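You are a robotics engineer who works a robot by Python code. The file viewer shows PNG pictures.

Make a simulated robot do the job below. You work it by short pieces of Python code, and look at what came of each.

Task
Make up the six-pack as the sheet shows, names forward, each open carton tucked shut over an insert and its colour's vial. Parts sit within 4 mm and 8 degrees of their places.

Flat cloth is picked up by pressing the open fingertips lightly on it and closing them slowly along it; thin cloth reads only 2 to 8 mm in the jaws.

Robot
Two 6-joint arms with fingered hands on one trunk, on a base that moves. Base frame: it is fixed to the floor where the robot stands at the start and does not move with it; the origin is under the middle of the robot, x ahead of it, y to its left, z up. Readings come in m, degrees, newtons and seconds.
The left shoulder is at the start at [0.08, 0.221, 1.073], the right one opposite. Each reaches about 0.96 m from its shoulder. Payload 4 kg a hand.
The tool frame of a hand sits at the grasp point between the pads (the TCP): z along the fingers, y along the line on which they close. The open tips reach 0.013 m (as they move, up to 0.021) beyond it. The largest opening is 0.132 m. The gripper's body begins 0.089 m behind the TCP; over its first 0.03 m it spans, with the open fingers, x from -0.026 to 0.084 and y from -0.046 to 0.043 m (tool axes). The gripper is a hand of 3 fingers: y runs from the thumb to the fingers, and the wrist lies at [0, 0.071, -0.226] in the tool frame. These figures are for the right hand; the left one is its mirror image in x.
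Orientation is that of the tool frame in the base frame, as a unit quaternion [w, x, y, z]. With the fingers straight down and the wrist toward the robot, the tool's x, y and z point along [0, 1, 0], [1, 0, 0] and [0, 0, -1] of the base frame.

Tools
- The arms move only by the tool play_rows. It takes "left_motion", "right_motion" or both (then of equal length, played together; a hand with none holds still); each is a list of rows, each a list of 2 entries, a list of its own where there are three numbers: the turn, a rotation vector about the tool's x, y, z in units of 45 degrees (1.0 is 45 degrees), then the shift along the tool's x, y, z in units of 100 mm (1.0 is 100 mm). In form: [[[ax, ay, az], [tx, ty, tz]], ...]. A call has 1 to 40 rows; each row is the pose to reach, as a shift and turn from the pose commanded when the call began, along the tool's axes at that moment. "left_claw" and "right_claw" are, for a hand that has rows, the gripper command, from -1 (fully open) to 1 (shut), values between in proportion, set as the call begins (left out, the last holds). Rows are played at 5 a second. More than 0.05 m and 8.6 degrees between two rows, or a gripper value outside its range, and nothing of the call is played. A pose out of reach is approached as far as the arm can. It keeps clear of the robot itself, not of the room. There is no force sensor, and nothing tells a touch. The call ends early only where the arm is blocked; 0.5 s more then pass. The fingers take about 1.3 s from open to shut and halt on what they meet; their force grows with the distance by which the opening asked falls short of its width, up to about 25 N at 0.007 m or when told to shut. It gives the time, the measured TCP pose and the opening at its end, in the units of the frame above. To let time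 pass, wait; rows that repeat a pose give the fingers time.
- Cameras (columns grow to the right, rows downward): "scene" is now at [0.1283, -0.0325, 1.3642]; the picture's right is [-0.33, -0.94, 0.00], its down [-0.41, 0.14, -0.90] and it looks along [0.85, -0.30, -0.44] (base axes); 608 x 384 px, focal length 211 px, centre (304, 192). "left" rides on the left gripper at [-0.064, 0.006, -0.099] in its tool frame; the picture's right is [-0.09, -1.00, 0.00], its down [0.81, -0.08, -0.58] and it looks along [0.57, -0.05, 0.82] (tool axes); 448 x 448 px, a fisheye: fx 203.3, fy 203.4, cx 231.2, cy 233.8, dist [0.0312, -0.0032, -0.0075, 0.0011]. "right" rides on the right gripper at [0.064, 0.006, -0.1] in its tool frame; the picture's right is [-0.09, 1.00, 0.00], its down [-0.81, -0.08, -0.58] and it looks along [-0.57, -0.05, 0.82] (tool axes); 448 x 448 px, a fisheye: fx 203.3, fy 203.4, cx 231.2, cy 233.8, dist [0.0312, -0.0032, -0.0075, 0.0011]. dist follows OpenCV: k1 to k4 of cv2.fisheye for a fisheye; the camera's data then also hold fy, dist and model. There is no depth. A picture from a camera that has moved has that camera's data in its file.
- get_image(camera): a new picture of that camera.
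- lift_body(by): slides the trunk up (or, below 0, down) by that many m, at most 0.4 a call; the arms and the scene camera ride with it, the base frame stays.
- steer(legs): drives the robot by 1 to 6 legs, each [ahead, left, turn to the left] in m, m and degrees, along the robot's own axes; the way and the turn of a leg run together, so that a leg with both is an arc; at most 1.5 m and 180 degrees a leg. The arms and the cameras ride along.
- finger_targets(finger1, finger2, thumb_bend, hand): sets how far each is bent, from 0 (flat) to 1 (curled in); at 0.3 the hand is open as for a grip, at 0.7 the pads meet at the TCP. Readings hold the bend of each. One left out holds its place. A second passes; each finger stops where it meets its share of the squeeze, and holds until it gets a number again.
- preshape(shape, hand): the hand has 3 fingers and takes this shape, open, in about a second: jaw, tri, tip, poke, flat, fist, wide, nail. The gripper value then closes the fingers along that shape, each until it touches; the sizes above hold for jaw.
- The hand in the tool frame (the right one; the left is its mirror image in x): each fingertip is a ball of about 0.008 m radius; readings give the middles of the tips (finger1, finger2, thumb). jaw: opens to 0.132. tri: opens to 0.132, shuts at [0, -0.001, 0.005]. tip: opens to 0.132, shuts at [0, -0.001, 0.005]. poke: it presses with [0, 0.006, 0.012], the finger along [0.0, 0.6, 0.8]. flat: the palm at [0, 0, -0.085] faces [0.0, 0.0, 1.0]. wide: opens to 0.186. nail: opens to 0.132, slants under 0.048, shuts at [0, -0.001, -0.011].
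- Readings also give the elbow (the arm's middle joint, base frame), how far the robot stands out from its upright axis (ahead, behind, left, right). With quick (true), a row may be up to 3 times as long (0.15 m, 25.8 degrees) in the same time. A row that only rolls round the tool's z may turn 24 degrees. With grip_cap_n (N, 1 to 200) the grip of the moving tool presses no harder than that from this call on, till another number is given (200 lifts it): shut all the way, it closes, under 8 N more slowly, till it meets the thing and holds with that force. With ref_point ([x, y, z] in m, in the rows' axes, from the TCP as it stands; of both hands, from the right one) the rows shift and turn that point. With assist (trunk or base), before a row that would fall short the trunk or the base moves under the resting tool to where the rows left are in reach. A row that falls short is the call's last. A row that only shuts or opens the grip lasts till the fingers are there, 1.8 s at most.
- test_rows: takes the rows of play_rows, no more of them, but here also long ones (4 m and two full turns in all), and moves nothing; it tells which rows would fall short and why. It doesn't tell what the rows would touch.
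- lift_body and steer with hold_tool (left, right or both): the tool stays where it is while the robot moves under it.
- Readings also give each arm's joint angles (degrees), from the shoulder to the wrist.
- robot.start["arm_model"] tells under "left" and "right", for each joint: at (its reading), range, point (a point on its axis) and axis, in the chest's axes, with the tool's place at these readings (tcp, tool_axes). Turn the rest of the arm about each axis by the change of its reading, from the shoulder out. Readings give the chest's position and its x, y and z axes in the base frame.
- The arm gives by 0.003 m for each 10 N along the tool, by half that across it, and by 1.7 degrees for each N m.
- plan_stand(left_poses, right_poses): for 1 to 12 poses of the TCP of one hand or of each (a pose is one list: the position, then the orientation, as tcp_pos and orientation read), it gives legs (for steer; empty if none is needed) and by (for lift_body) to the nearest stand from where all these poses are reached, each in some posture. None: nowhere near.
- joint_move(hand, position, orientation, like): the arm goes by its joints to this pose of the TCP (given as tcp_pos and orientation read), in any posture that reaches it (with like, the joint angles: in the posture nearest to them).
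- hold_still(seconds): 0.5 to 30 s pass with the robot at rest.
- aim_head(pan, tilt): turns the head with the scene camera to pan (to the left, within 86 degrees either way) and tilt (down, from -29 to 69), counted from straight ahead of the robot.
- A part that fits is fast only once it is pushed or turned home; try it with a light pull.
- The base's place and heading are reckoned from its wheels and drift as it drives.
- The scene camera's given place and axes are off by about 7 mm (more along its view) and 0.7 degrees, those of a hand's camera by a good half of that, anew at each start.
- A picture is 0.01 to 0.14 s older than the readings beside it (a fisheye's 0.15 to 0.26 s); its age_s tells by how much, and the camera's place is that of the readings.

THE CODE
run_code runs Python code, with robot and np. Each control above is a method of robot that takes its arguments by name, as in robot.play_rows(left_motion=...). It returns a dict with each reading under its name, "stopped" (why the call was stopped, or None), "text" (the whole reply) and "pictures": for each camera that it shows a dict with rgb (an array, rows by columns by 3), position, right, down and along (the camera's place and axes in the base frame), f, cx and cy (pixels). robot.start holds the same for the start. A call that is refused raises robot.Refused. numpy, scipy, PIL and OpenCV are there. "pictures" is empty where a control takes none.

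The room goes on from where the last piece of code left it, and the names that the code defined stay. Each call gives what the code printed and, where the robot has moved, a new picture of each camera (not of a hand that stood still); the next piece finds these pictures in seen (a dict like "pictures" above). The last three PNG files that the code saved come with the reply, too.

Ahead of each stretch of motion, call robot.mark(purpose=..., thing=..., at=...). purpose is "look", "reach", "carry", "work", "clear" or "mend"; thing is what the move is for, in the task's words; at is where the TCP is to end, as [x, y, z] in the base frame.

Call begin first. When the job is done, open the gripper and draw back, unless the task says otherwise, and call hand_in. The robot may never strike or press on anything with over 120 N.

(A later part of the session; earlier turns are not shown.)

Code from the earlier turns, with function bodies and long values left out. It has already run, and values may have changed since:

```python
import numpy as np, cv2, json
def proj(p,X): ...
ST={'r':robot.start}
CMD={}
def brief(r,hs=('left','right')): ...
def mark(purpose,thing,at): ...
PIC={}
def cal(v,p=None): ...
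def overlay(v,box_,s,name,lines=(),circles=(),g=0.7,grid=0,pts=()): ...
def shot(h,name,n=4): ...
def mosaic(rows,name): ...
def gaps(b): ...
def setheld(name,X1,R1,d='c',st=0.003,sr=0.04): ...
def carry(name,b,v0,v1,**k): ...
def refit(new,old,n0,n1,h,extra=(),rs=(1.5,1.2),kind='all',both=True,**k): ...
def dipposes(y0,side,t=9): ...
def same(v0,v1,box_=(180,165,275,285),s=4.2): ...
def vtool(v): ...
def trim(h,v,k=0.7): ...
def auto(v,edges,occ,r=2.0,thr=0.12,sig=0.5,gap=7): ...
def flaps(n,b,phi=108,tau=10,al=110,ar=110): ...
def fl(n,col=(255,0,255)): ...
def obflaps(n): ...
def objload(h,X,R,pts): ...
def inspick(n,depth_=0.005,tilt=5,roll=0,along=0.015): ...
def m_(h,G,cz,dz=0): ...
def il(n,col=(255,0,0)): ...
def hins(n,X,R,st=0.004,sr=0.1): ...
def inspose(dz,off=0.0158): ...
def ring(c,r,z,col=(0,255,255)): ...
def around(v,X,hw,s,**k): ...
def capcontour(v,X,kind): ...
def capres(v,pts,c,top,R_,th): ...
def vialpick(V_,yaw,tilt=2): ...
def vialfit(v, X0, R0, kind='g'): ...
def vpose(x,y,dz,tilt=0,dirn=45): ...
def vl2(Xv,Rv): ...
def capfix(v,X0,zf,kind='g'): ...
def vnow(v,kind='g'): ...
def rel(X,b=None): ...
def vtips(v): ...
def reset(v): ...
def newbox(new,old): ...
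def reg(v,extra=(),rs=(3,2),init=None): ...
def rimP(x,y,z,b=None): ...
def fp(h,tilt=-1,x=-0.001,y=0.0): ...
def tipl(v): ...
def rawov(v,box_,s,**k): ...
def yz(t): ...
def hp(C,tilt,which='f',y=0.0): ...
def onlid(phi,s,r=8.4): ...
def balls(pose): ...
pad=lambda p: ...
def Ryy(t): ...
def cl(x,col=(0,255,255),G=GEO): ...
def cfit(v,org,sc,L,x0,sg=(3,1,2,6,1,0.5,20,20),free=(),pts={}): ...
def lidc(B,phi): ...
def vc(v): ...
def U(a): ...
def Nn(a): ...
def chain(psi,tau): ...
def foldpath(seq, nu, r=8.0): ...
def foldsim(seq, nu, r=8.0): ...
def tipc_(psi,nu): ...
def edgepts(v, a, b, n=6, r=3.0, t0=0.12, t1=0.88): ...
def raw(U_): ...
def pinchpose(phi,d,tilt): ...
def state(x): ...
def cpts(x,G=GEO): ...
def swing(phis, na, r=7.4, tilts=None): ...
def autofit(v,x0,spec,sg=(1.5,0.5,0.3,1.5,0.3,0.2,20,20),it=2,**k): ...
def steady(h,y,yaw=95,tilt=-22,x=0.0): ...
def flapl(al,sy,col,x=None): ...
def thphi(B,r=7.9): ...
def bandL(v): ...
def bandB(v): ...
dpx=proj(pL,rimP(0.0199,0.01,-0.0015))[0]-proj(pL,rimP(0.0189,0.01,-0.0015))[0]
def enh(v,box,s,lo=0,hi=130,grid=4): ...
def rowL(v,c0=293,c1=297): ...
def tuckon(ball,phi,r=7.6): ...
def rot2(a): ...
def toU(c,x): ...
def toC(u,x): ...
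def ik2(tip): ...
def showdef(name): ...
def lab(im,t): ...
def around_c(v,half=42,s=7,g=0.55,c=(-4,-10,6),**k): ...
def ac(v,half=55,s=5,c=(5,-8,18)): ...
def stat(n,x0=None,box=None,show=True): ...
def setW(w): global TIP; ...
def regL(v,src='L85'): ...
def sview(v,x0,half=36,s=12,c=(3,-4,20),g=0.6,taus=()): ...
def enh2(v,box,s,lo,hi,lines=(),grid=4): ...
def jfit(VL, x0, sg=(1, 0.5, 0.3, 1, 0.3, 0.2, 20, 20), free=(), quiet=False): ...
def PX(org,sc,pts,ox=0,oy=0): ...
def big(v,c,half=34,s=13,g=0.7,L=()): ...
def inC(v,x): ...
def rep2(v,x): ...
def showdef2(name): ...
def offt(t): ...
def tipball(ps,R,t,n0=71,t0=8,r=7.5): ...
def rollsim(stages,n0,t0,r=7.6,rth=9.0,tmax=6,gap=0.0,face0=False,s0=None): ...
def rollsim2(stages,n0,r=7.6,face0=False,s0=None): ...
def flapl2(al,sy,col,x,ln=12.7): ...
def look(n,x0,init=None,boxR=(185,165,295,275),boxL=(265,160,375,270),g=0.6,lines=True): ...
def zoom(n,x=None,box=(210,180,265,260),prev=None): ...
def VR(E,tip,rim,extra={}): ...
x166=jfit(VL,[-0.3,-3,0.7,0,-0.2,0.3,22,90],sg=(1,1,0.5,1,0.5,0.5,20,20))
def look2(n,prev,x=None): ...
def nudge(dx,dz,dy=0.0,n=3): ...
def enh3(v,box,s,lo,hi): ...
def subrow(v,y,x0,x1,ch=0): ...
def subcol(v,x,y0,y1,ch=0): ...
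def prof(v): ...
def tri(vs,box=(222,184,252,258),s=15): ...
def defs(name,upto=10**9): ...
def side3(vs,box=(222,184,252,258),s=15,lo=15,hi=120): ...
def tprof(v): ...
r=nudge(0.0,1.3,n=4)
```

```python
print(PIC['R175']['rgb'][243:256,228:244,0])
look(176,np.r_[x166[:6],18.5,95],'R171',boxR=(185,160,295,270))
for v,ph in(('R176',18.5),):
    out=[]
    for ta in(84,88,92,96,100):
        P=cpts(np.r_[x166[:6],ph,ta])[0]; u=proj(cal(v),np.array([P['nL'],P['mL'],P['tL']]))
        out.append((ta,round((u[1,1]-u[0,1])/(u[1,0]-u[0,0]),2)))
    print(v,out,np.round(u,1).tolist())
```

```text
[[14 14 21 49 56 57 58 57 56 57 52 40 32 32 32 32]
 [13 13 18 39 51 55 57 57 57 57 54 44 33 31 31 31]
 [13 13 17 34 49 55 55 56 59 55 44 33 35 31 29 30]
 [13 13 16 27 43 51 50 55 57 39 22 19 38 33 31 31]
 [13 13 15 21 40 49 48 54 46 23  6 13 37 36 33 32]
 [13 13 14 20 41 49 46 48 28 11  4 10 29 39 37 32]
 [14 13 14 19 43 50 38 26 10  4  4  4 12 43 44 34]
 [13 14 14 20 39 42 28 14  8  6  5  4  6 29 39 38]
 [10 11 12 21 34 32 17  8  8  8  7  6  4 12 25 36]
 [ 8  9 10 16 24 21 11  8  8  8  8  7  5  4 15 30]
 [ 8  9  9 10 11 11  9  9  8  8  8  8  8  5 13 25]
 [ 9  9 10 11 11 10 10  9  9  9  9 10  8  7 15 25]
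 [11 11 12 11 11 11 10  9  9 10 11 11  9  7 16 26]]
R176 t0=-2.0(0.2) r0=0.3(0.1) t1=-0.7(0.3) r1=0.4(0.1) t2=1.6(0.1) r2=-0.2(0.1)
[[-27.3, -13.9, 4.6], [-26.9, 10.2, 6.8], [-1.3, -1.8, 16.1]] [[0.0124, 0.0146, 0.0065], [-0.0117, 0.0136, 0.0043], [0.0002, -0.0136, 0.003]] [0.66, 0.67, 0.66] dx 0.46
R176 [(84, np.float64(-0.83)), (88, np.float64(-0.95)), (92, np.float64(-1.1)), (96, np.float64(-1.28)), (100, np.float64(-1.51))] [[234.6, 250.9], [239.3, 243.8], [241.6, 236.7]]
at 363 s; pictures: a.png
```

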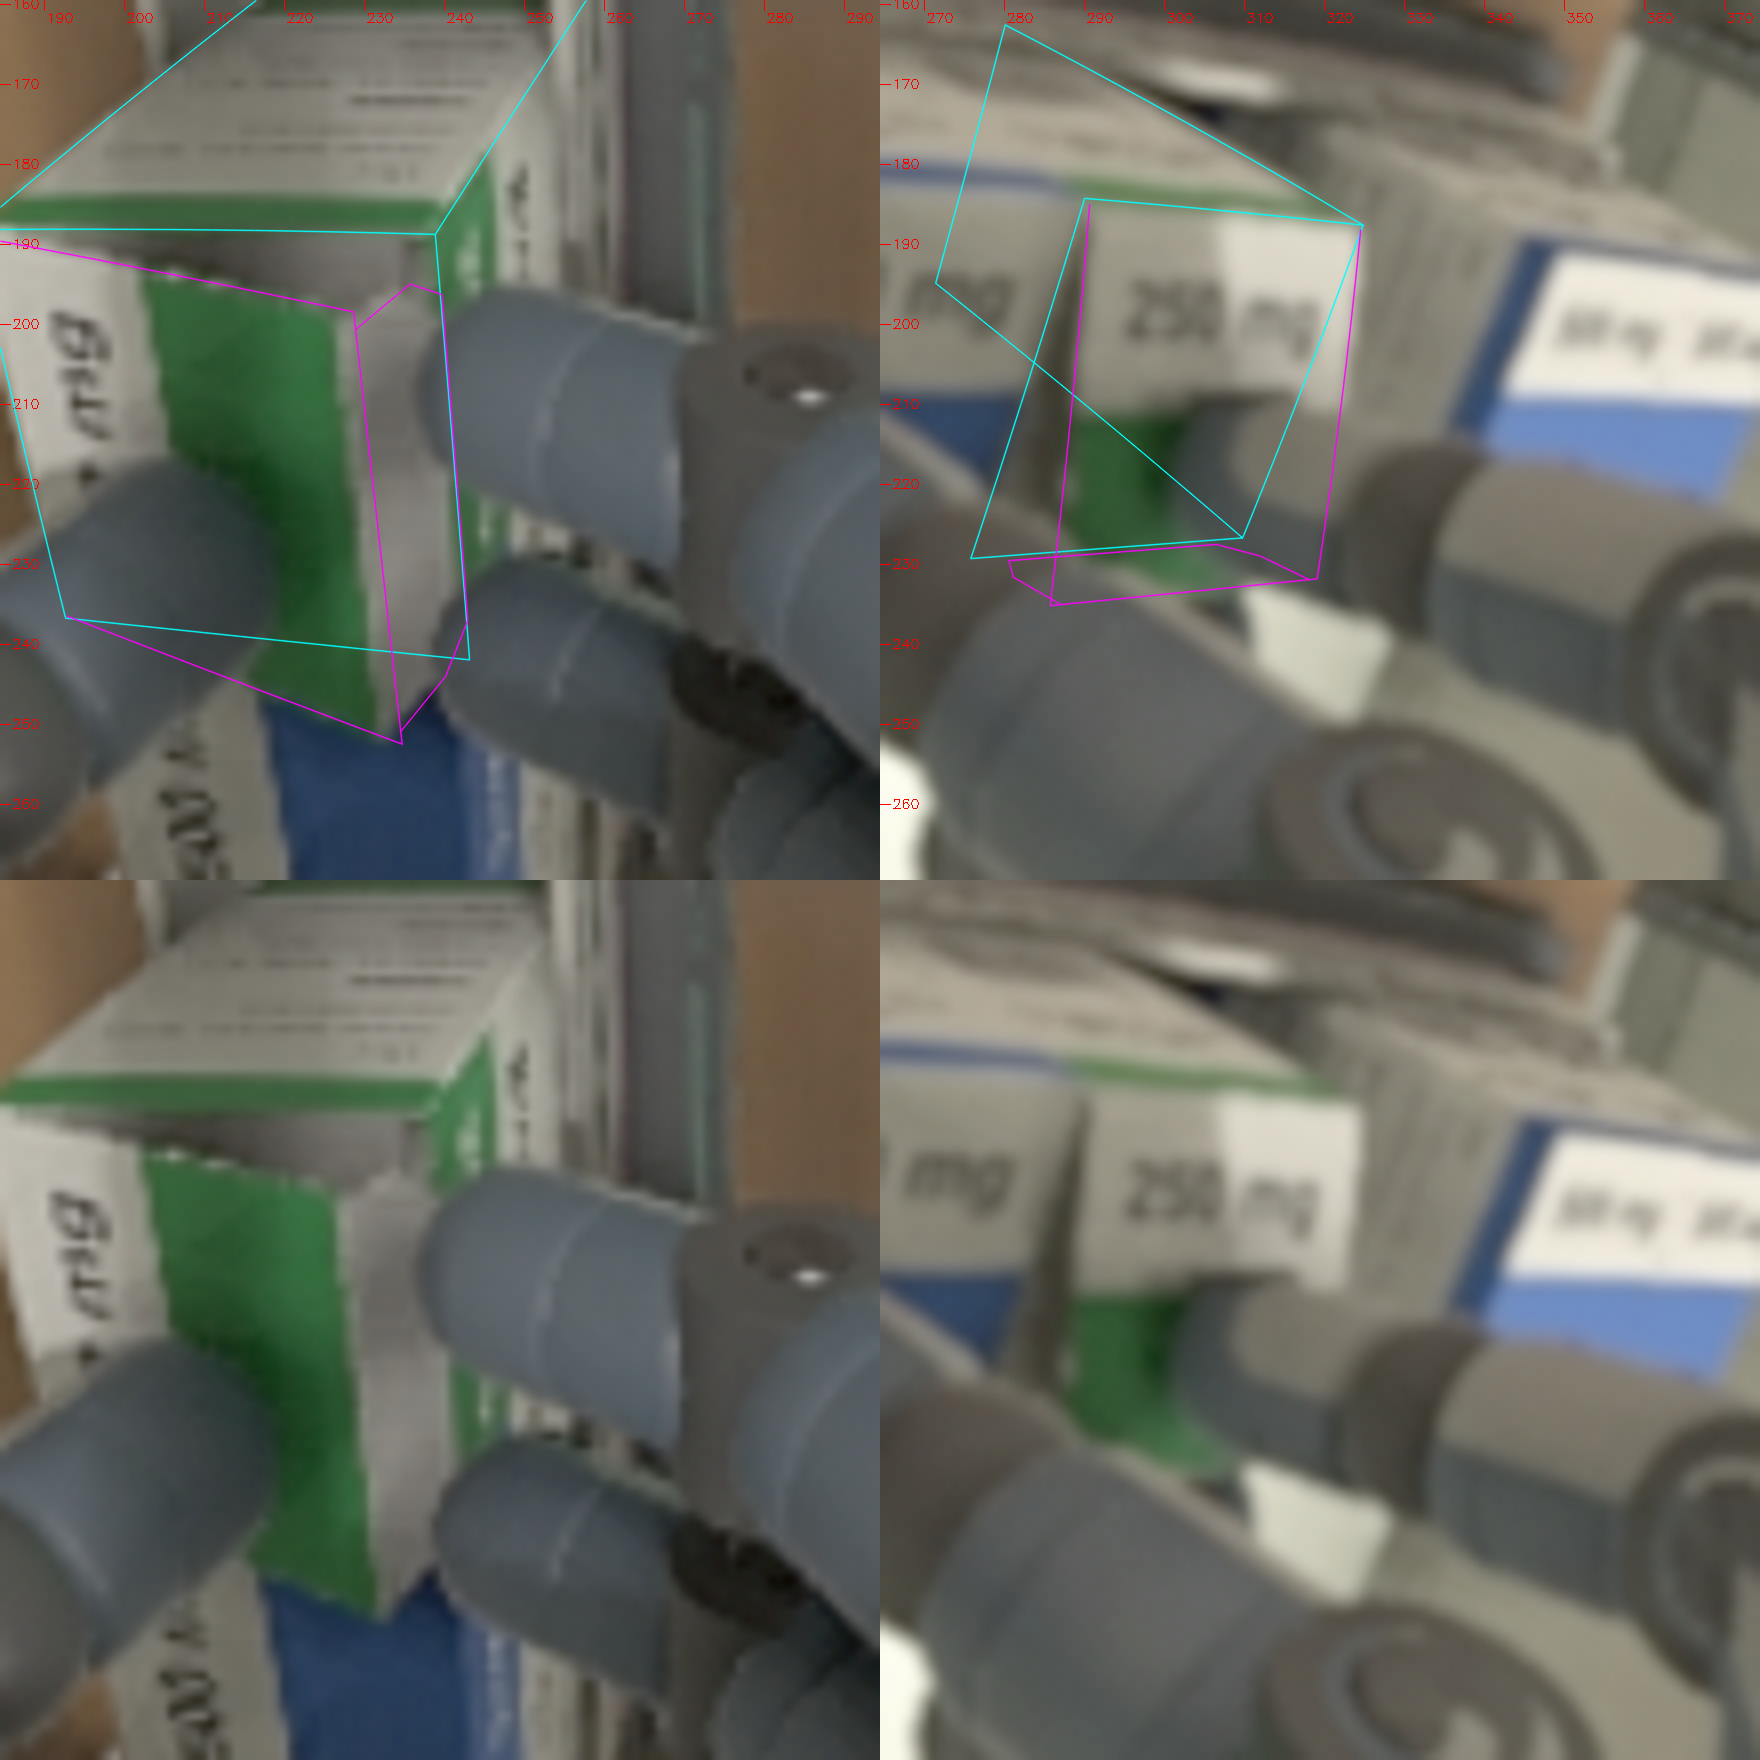

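```python
mark('work','green carton tuck flap',CMD['right'][0])
r=robot.finger_targets(finger1=0.682,finger2=0.682,hand='right'); ST['r']=r; brief(r,['right']); print(r['right_fingertips'],r['right_bend'])
shot('right','R177',n=12); shot('left','L177',n=6); tprof('R175'); tprof('R177'); side3(['R172','R175','R177'],box=(222,184,254,258))
print(PIC['R177']['rgb'][243:256,228:244,0],'dx',round((bandL('L177')-bandL('L163b'))/dpx[1],2))
```

```text
t 364.0 stopped None chest [0.2775, -0.0048, 1.4716]
  right [ 0.3918 -0.0993  0.9123] err mm [-1.6  1.2  2.2] deg 0.2 w 0.0132 q [-35.0, -25.7, 0.0, 120.3, -39.1, -50.2, -131.5]
[[0.012, 0.0118, 0.006], [-0.012, 0.0111, 0.0045], [-0.0001, -0.0144, 0.0037]] [0.68, 0.68, 0.68]
R175 [85 86 85 86 85 86 85 47 27 25 34 66 51 40 51] [72 60 54 56 52 41 31 32 64 83 73 38] E 229.24
R177 [81 81 82 83 84 85 86 83 57 34 35 51 49 44 46] [72 73 58 54 48 38 33 30 37 64 80 42] E 230.98
[[15 15 13 15 25 41 55 46 38 32 29 30 32 31 32 33]
 [14 13 12 13 19 38 54 37 39 33 28 29 31 31 32 33]
 [13 13 13 13 17 29 40 27 38 33 27 26 27 29 30 32]
 [14 14 13 12 16 27 38 24 32 32 29 25 26 29 31 31]
 [14 14 14 13 15 27 38 24 24 30 32 28 29 30 31 30]
 [13 15 16 15 16 28 40 22 15 28 36 31 32 31 30 30]
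 [ 7 12 20 19 18 26 33 17 12 27 38 37 34 32 31 31]
 [ 8  8  9  9 10 17 25 19 10 13 26 40 38 35 33 31]
 [ 8  8  7  6  7 11 15 13  9  8 15 26 35 37 36 34]
 [ 8  8  8  8  8  8  9  8  7  8  9 13 24 32 37 38]
 [ 9  9  9  9 10 10  9  8  8  8  8  8 10 19 30 37]
 [10 11 13 12 11 10 10  9  8  8  9  9  8  9 13 24]
 [12 12 12 11 11 11 10 10 10  9  9  8  8  8 10 19]] dx 0.48
at 364 s; pictures: scene, a.png
```

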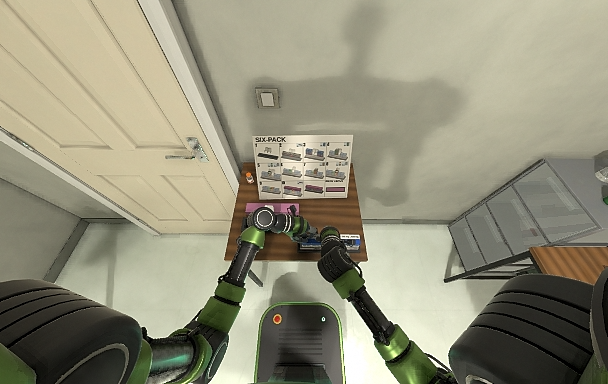

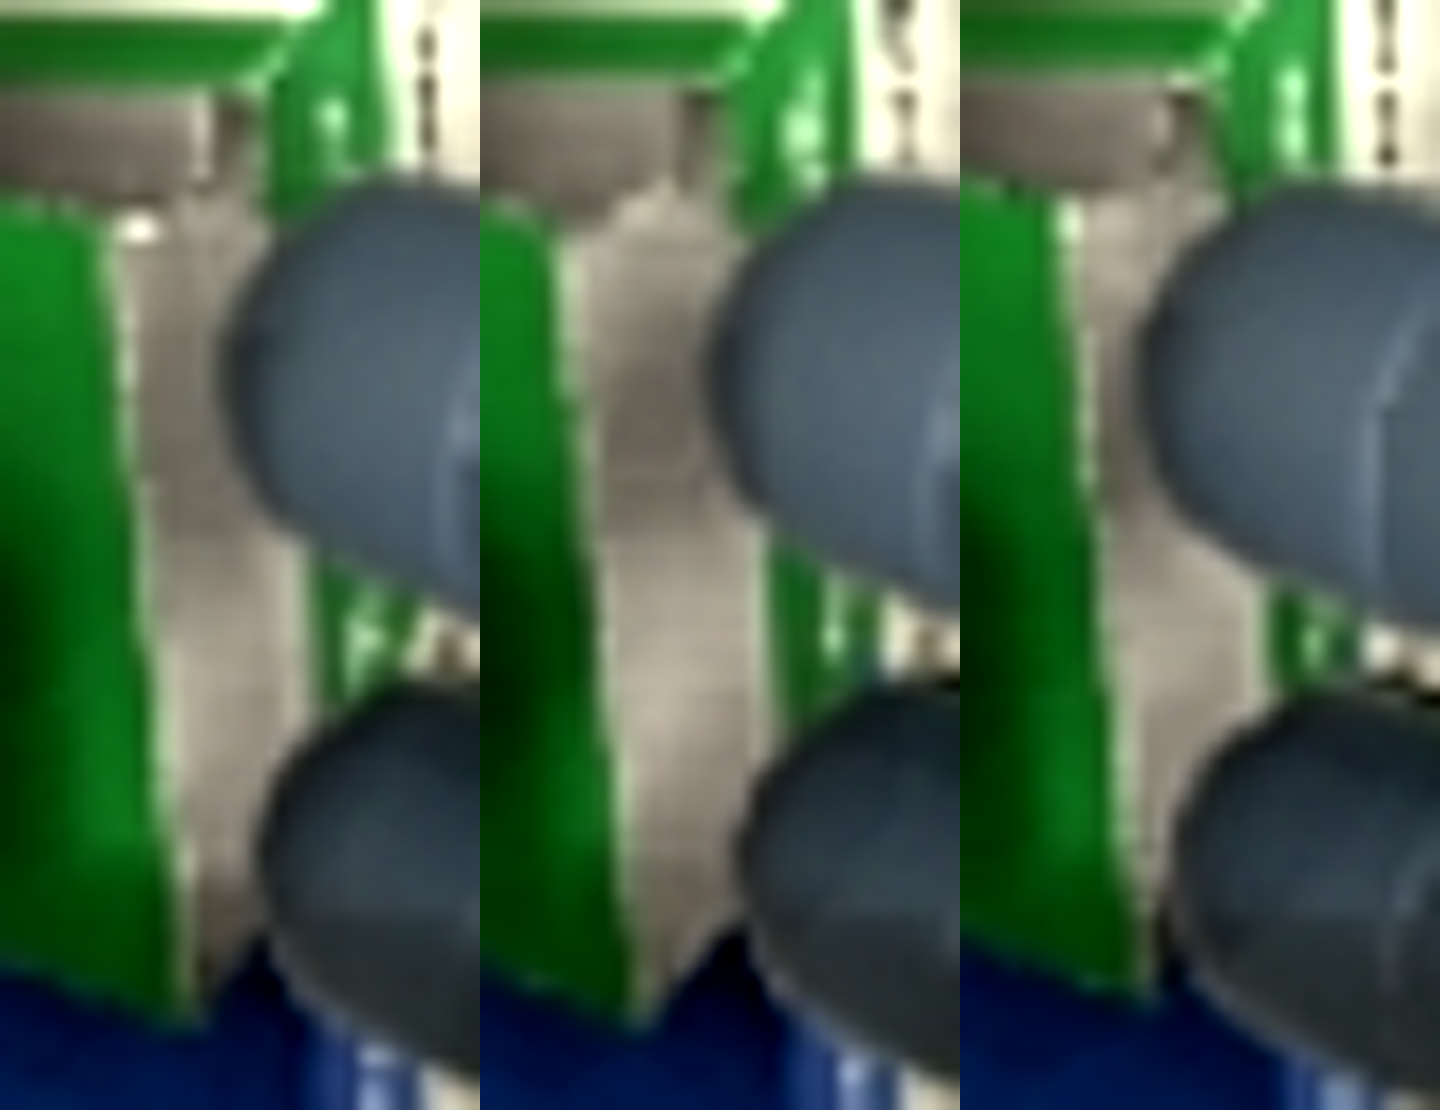

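```python
mark('work','green carton lid',CMD['right'][0])
r=robot.finger_targets(thumb_bend=0.692,hand='right'); ST['r']=r; print(r['right_fingertips'],r['right_bend'])
shot('right','R178',n=8); tprof('R178')
r=robot.finger_targets(finger1=0.61,finger2=0.61,hand='right'); ST['r']=r; brief(r,['right'])
look(179,np.r_[-0.7,x166[1:6],13,97],'R176',boxR=(185,160,295,270)); tprof('R179')
mosaic([[overlay(v,(210,180,265,260),11,None,g=0.6,grid=10) for v in('R177','R178','R179')]],'b.png')
```

```text
[[0.0119, 0.0099, 0.0042], [-0.0123, 0.0103, 0.0054], [0.0001, -0.0092, 0.0025]] [0.69, 0.69, 0.68]
R178 [58 92 93 93 91 84 81 74 68 63 55 40 37 42 46] [69 70 71 68 68 68 61 45 40 37 37 48] E 233.74
t 366.7 stopped None chest [0.2775, -0.0048, 1.4715]
  right [ 0.3917 -0.0993  0.9121] err mm [-1.7  1.2  2. ] deg 0.2 w 0.023 q [-35.0, -25.7, 0.0, 120.3, -39.1, -50.2, -131.5]
R179 t0=-1.9(0.2) r0=0.2(0.1) t1=-0.7(0.3) r1=0.4(0.1) t2=1.4(0.1) r2=-0.4(0.1)
[[-37.0, -13.7, 3.5], [-35.1, 11.2, 3.5], [-3.6, -1.0, 16.8]] [[0.0123, 0.024, 0.0049], [-0.0126, 0.0221, 0.0053], [-0.0004, -0.0119, 0.0019]] [0.61, 0.61, 0.66] dx 0.02
R179 [105 104 106 107 107 107 106  92  58  31  39  73  80  59  46] [77 79 59 53 56 56 37 32 35 60 78 40] E 228.92
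at 367 s; pictures: scene, right, a.png, b.png
```

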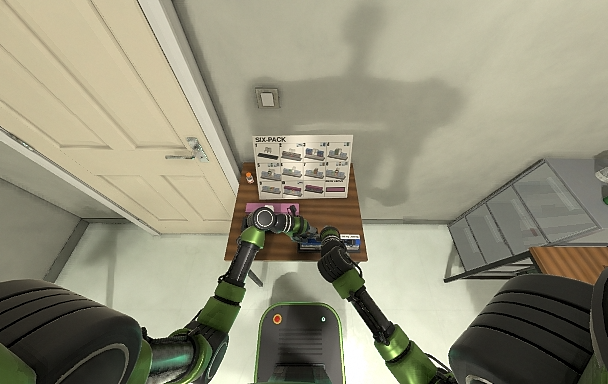

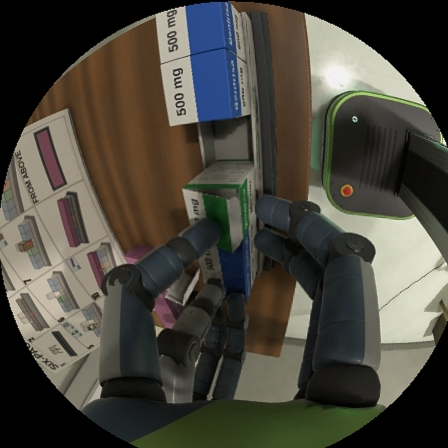

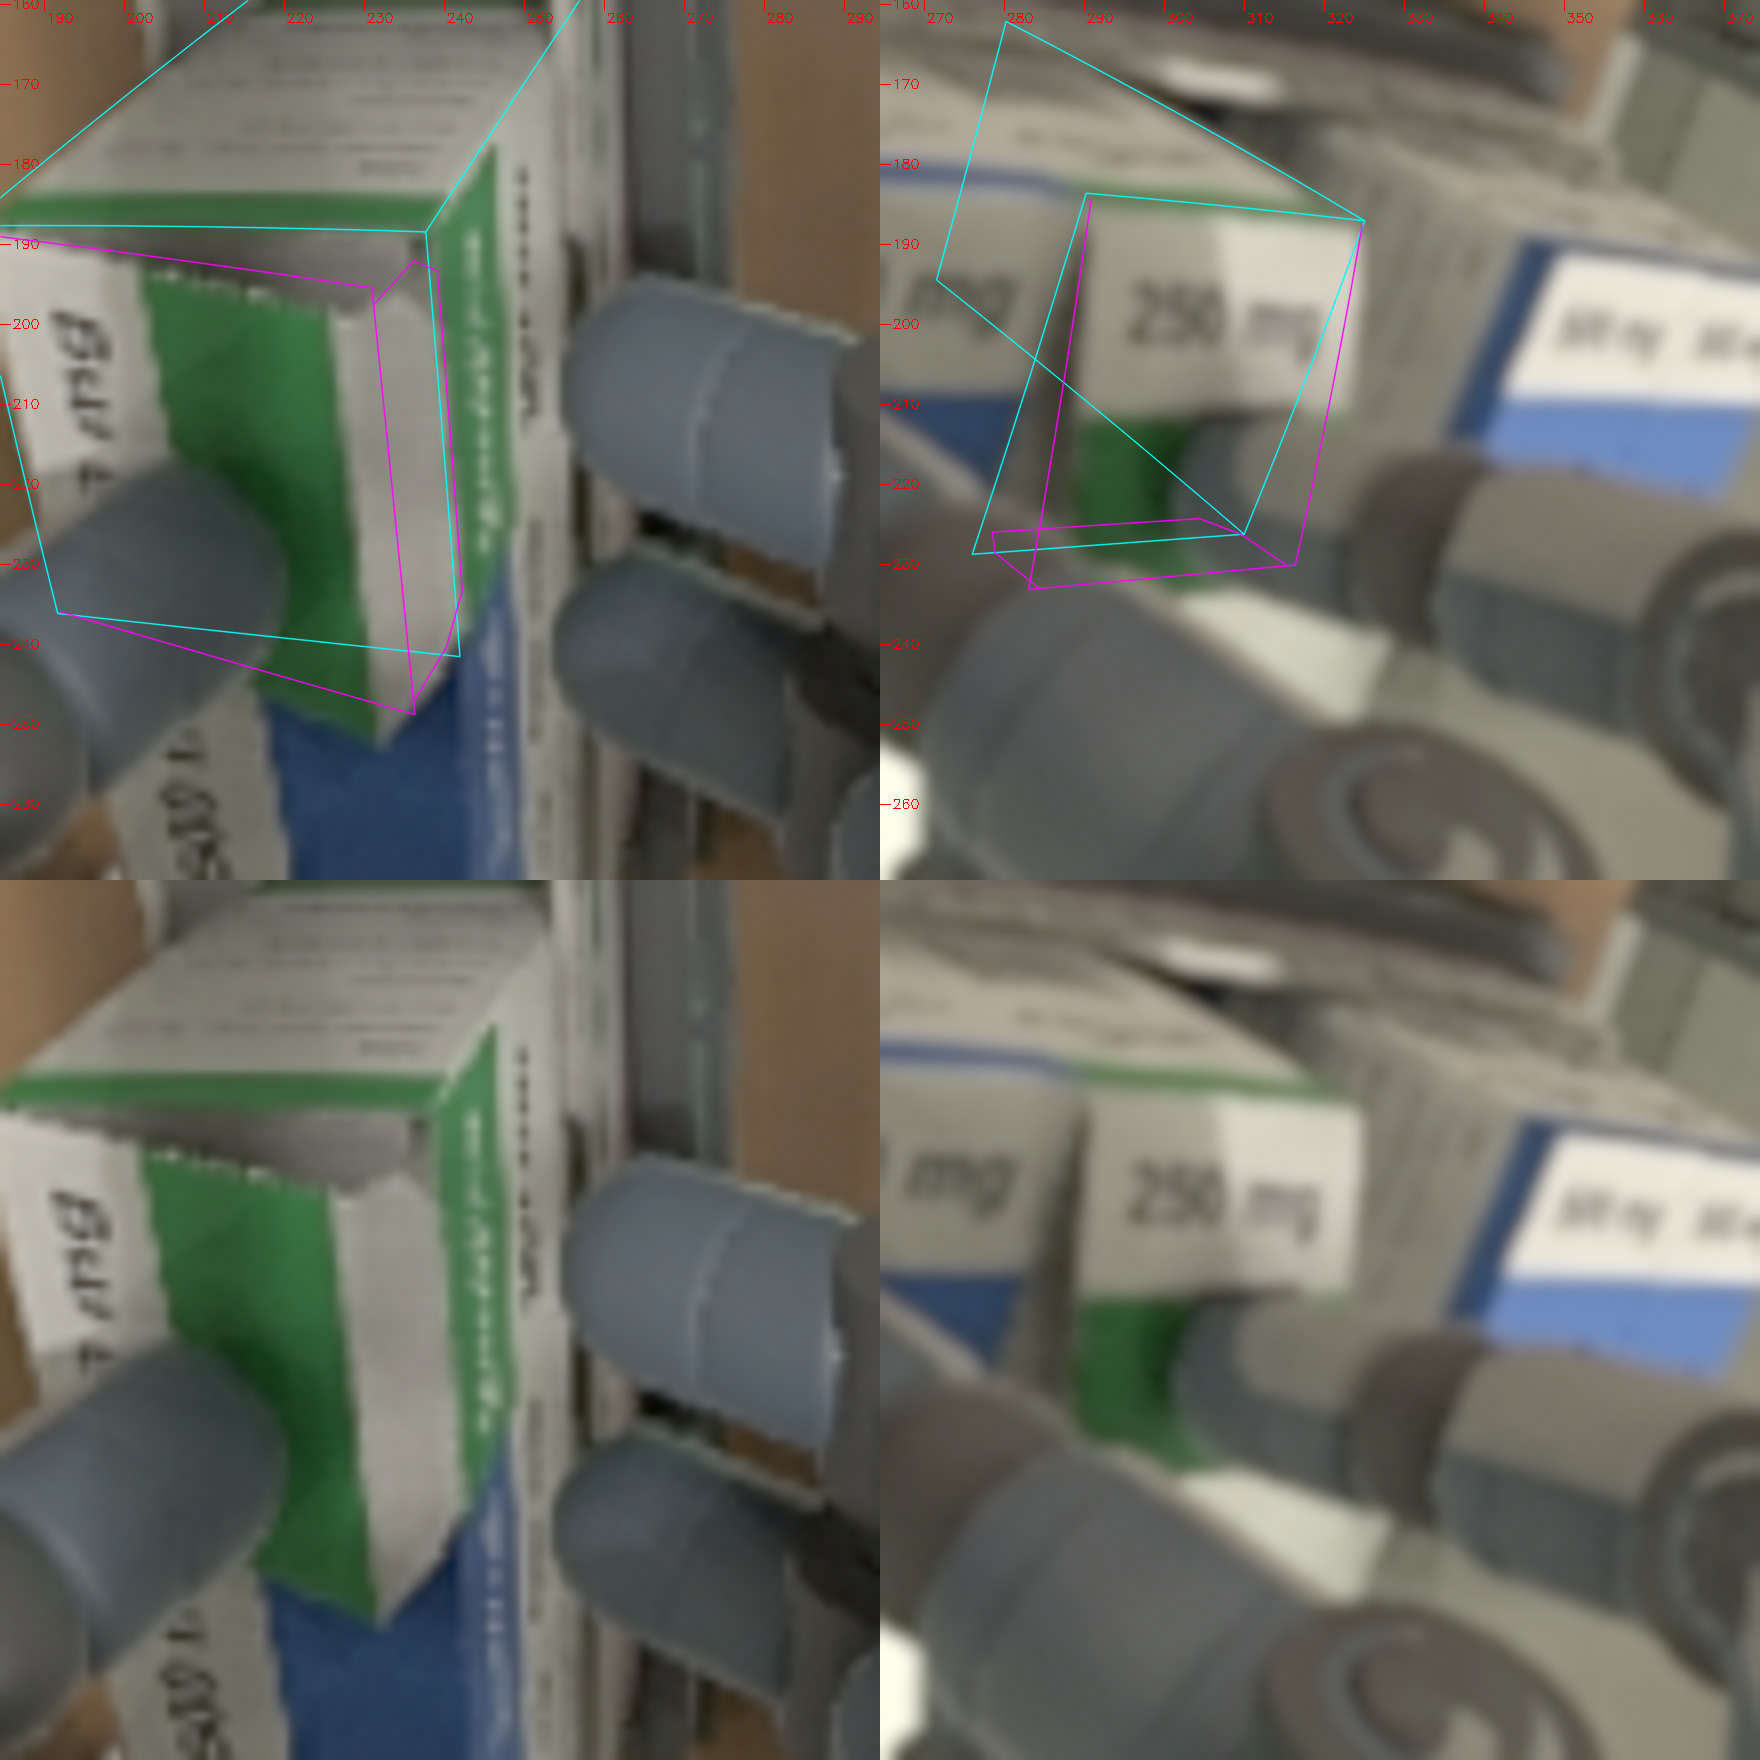

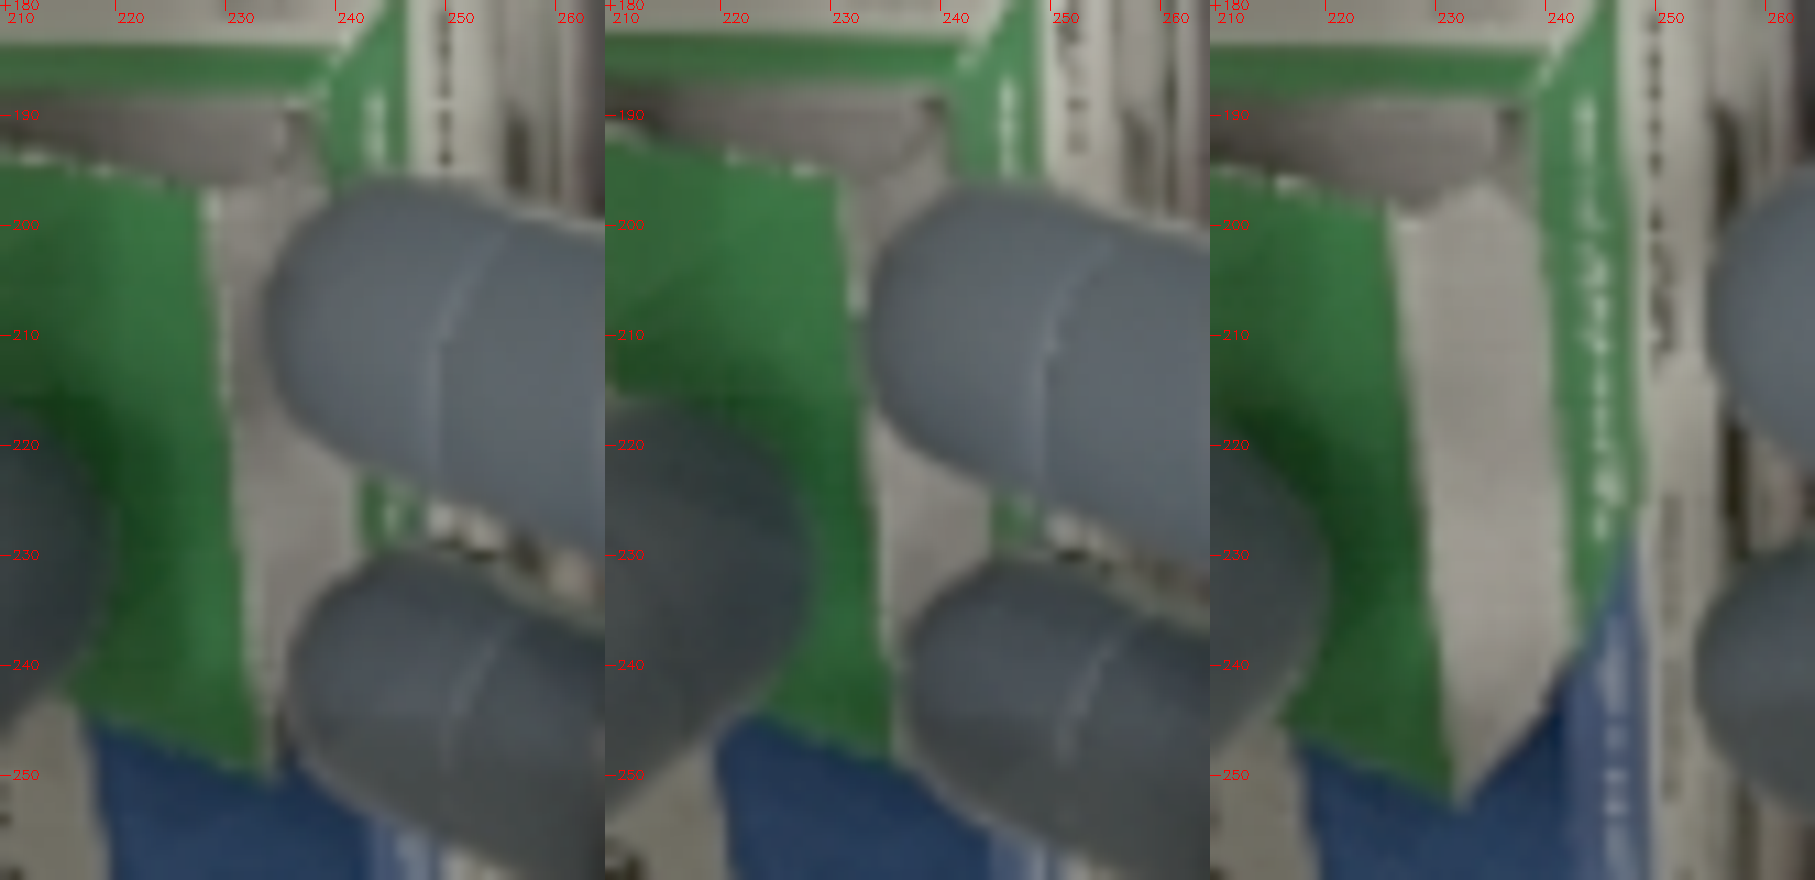

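```python
shot('right','R179b',n=20); tprof('R179b')
A=PIC['R179b']['rgb']
print(A[236:256,228:246,0]); print(A[190:212,228:246,0])
side3(['R179b'],box=(218,182,254,258),s=15,lo=30,hi=130)
```

```text
R179b [108 107 108 110 110 110 108  94  59  33  39  75  82  60  47] [78 81 60 54 57 57 38 33 36 62 80 41] E 228.94
[[ 18  32  62  99 112 114 114 112 113 111 109 107 109 109  84  52  32  28]
 [ 18  27  49  96 110 111 110 108 109 108 106 104 105 107  88  58  33  28]
 [ 17  22  38  93 107 108 107 105 105 104 102 100 102 102  83  54  32  28]
 [ 17  20  31  88 102 103 103 103 102  98  96  95 101  89  59  33  28  33]
 [ 16  16  26  77  96 101 101 102 101  97  93  93  98  64  38  28  30  49]
 [ 15  15  24  68  91  97  96  96  96  93  92  92  89  41  24  26  31  53]
 [ 14  14  22  59  84  93  92  91  90  90  91  88  64  23  18  27  30  47]
 [ 13  13  20  52  76  86  86  85  86  88  91  83  40  13  18  29  29  38]
 [ 14  13  18  50  68  77  81  80  84  87  88  77  35  10  16  28  28  31]
 [ 13  13  18  46  62  71  73  73  81  84  70  40  13   3  16  28  27  28]
 [ 13  13  18  41  59  69  71  72  77  70  46  16   6   4  16  28  28  29]
 [ 13  12  17  35  55  66  70  74  66  46  24   6   7   4  16  27  27  29]
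 [ 13  12  15  27  50  64  67  69  45  22   9   7   8   5  14  24  26  26]
 [ 14  13  14  19  47  63  62  49  20   8   7   8   8   6  14  23  26  26]
 [ 14  13  14  18  45  59  49  23  10   7   8   8   8   6  14  23  26  32]
 [ 11  12  15  18  41  45  28  11   9  10   9   8   8   7  14  23  26  28]
 [ 10  10  13  17  34  32  13  10  11  11  10   9  10   8  14  22  26  29]
 [  9   9   9  13  23  22  12  12  11  11  11  11  12   9  14  22  26  33]
 [  9  10  10  10  13  13  12  12  10  11  11  12  12  10  17  24  26  27]
 [ 11  11  12  12  13  13  13  12  12  12  12  12  11  12  19  25  27  30]]
[[ 69  71  79  81  84  85  85  82  49  36  44  52  39  34  39  79 102  45]
 [ 72  73  77  79  81  82  84  87  57  44  50  56  40  34  37  67  86  41]
 [ 68  69  71  72  75  77  80  86  61  52  55  56  38  34  37  65  84  42]
 [ 65  67  69  69  71  73  76  79  61  57  59  57  38  33  36  63  81  41]
 [ 66  68  70  71  71  72  74  72  63  63  65  59  37  32  34  53  67  40]
 [ 64  67  69  70  71  72  73  69  70  70  68  58  35  29  30  42  54  42]
 [ 63  66  67  69  70  76  85  84  73  70  68  58  34  30  32  45  56  40]
 [ 58  61  64  80  86  97 109 103  89  76  72  65  35  30  31  44  55  38]
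 [ 58  65  76  95 102 110 117 112 107  91  77  63  36  30  33  50  65  39]
 [ 82  85  95 103 107 110 111 111 114 104  87  63  35  30  33  55  76  47]
 [124 110 105 103 103 105 106 106 109 108 100  79  41  31  31  46  66  61]
 [114 110 105 103 104 106 108 107 110 111 106  89  54  37  32  38  47  43]
 [113 111 105 104 105 106 107 106 109 108 105  92  58  38  34  49  65  43]
 [115 113 107 105 105 107 107 107 108 109 106  92  53  38  34  47  67  69]
 [116 114 108 106 107 108 109 108 110 110 107  92  53  38  34  45  69  95]
 [115 112 108 106 107 107 107 108 108 108 106  95  66  42  35  53  83  94]
 [114 110 106 104 105 106 105 106 106 107 106  97  76  46  34  45  65  67]
 [113 111 107 103 105 104 106 106 106 107 106  99  81  45  32  41  65 100]
 [106 110 106 103 103 103 105 105 105 107 106 100  84  46  32  37  58  94]
 [100 109 105 103 103 104 104 105 105 106 106 101  88  48  32  40  59  74]
 [ 97 107 105 103 103 104 104 105 105 106 106 103  93  50  33  47  72  80]
 [ 95 107 103 100 100 101 102 102 103 105 106 104  95  50  32  38  61 104]]
at 367 s; pictures: a.png
```

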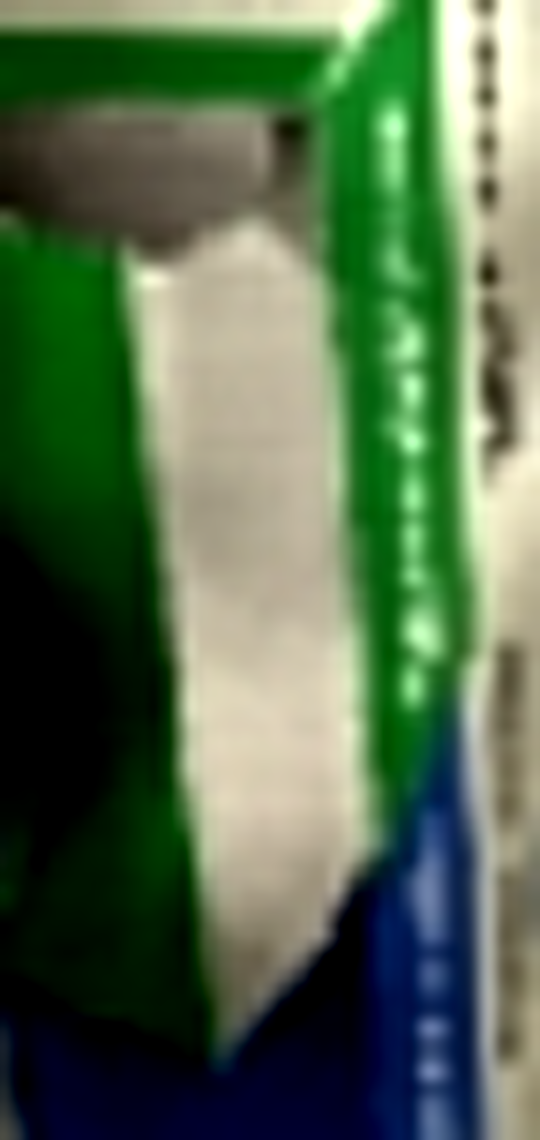

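```python
mark('mend','green carton tuck flap',CMD['right'][0])
r=robot.finger_targets(finger1=0.664,finger2=0.664,hand='right'); ST['r']=r; print(r['right_fingertips'],r['right_bend'])
shot('right','R180',n=8); tprof('R180')
r=robot.finger_targets(finger1=0.678,finger2=0.678,hand='right'); ST['r']=r; brief(r,['right']); print(r['right_fingertips'],r['right_bend'])
shot('right','R181',n=10); tprof('R181'); shot('left','L181',n=6); print('dx',round((bandL('L181')-bandL('L163b'))/dpx[1],2))
mosaic([[overlay(v,(210,180,265,260),11,None,g=0.6,grid=10) for v in('R177','R180','R181')]],'b.png')
```

```text
[[0.0122, 0.0153, 0.0055], [-0.0119, 0.0153, 0.0054], [-0.0003, -0.0129, 0.0033]] [0.66, 0.66, 0.67]
R180 [ 85  84  85  86  87  89  94 100  90  63  31  34  58  52  39] [79 80 66 60 59 56 46 34 32 52 77 85] E 232.03
t 369.5 stopped None chest [0.2774, -0.0048, 1.4716]
  right [ 0.3916 -0.0991  0.9125] err mm [-1.8  1.4  2.4] deg 0.3 w 0.0112 q [-35.0, -25.7, 0.0, 120.4, -39.1, -50.2, -131.5]
[[0.0118, 0.0132, 0.0052], [-0.0124, 0.0126, 0.0049], [0.0, -0.0112, 0.0037]] [0.67, 0.67, 0.69]
R181 [77 80 79 80 82 84 89 95 93 71 32 33 57 58 46] [72 74 75 64 58 56 52 36 31 38 56 84] E 232.31
dx -0.55
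at 370 s; pictures: scene, right, b.png
```

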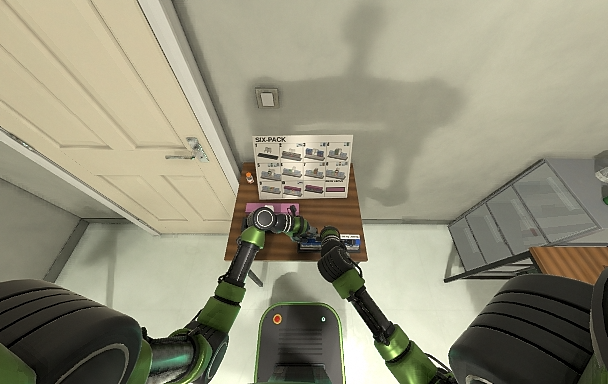

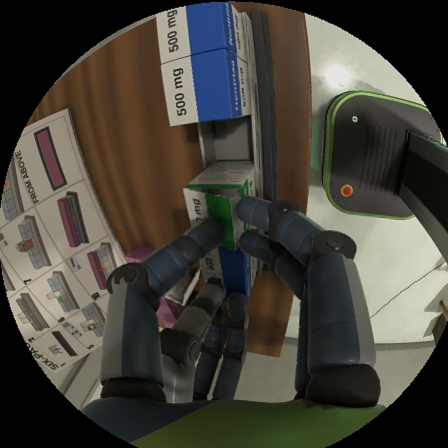

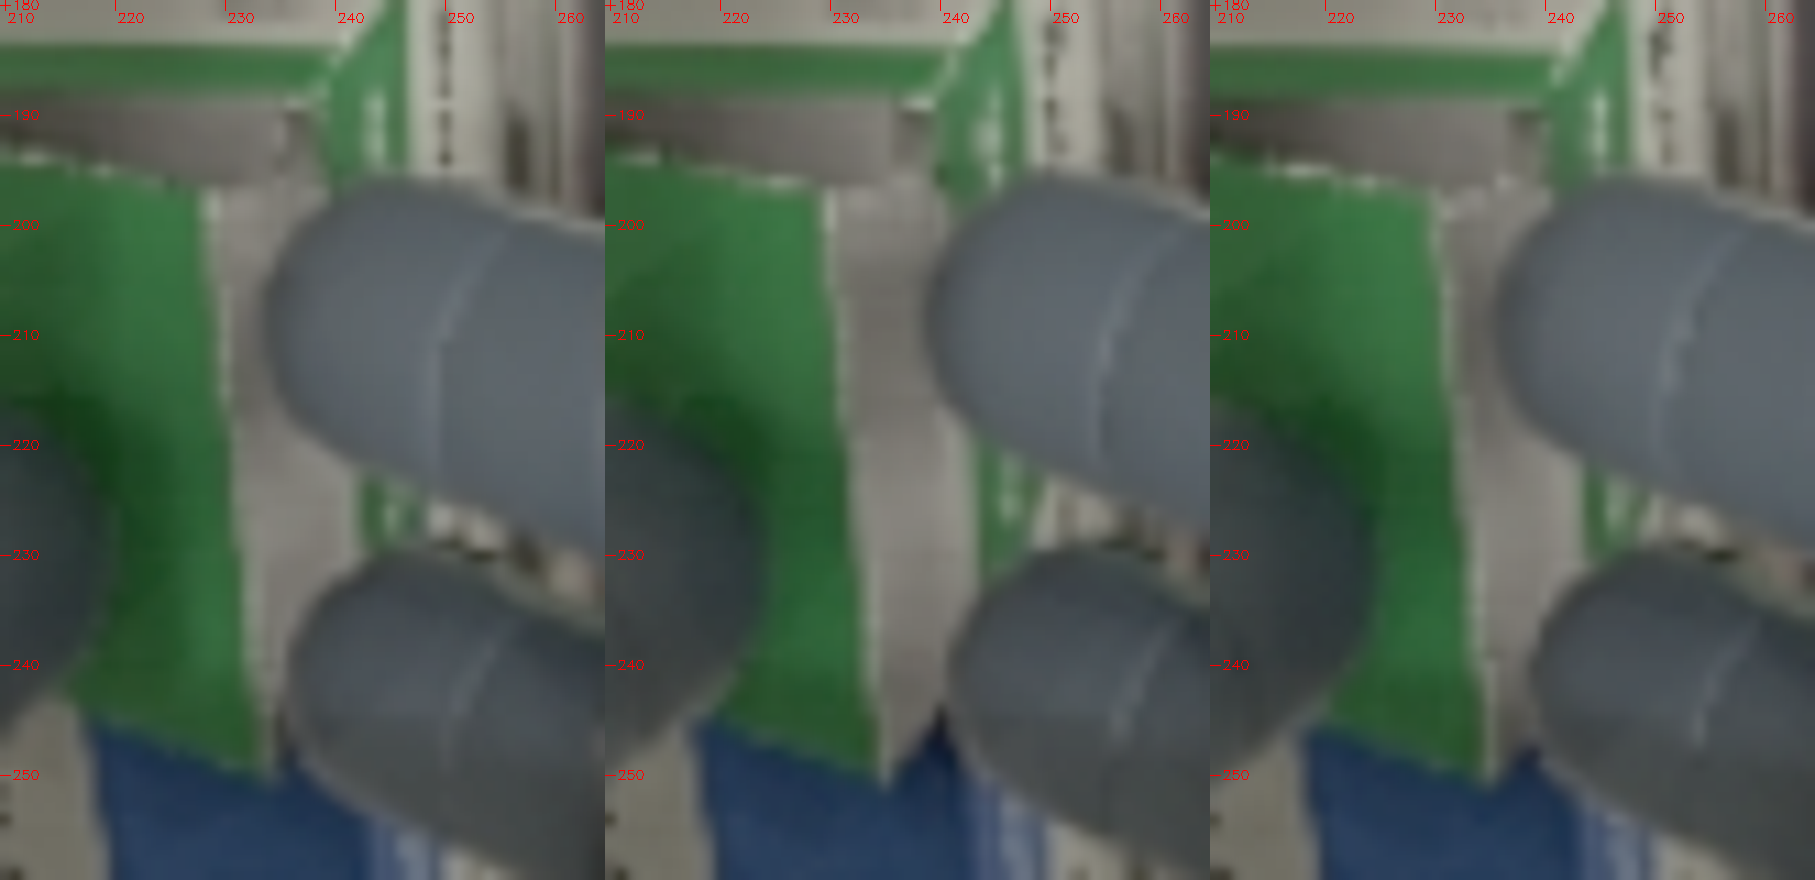

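```python
mark('work','green carton lid',CMD['right'][0]+[-0.004,0,-0.004])
r=nudge(-4.0,-4.0,n=4); print(r['right_fingertips'],r['right_bend'])
look(182,np.r_[-1.2,x166[1:6],7,95],'R176',boxR=(185,160,295,270)); tprof('R182')
```

```text
t 370.9 stopped None chest [0.2773, -0.0047, 1.4717]
  right [ 0.3905 -0.1009  0.9128] err mm [ 1.  -0.4  6.7] deg 0.9 w 0.0111 q [-35.5, -26.3, 0.0, 120.5, -40.3, -49.8, -130.3]
[[0.0118, 0.0132, 0.0052], [-0.0124, 0.0126, 0.0049], [0.0, -0.0112, 0.0037]] [0.67, 0.67, 0.69]
R182 t0=-2.3(0.2) r0=0.2(0.1) t1=0.6(0.3) r1=0.4(0.1) t2=2.5(0.2) r2=-0.3(0.1)
[[-27.9, -13.6, 7.4], [-27.3, 10.6, 7.8], [-5.1, -1.8, 16.2]] [[0.0118, 0.0132, 0.0052], [-0.0124, 0.0126, 0.0049], [0.0, -0.0112, 0.0037]] [0.67, 0.67, 0.69] dx -2.09
R182 [65 80 81 82 83 85 85 87 88 81 63 36 43 46 44] [66 66 68 61 56 55 54 44 36 34 48 80] E 233.34
at 371 s; pictures: scene, a.png
```

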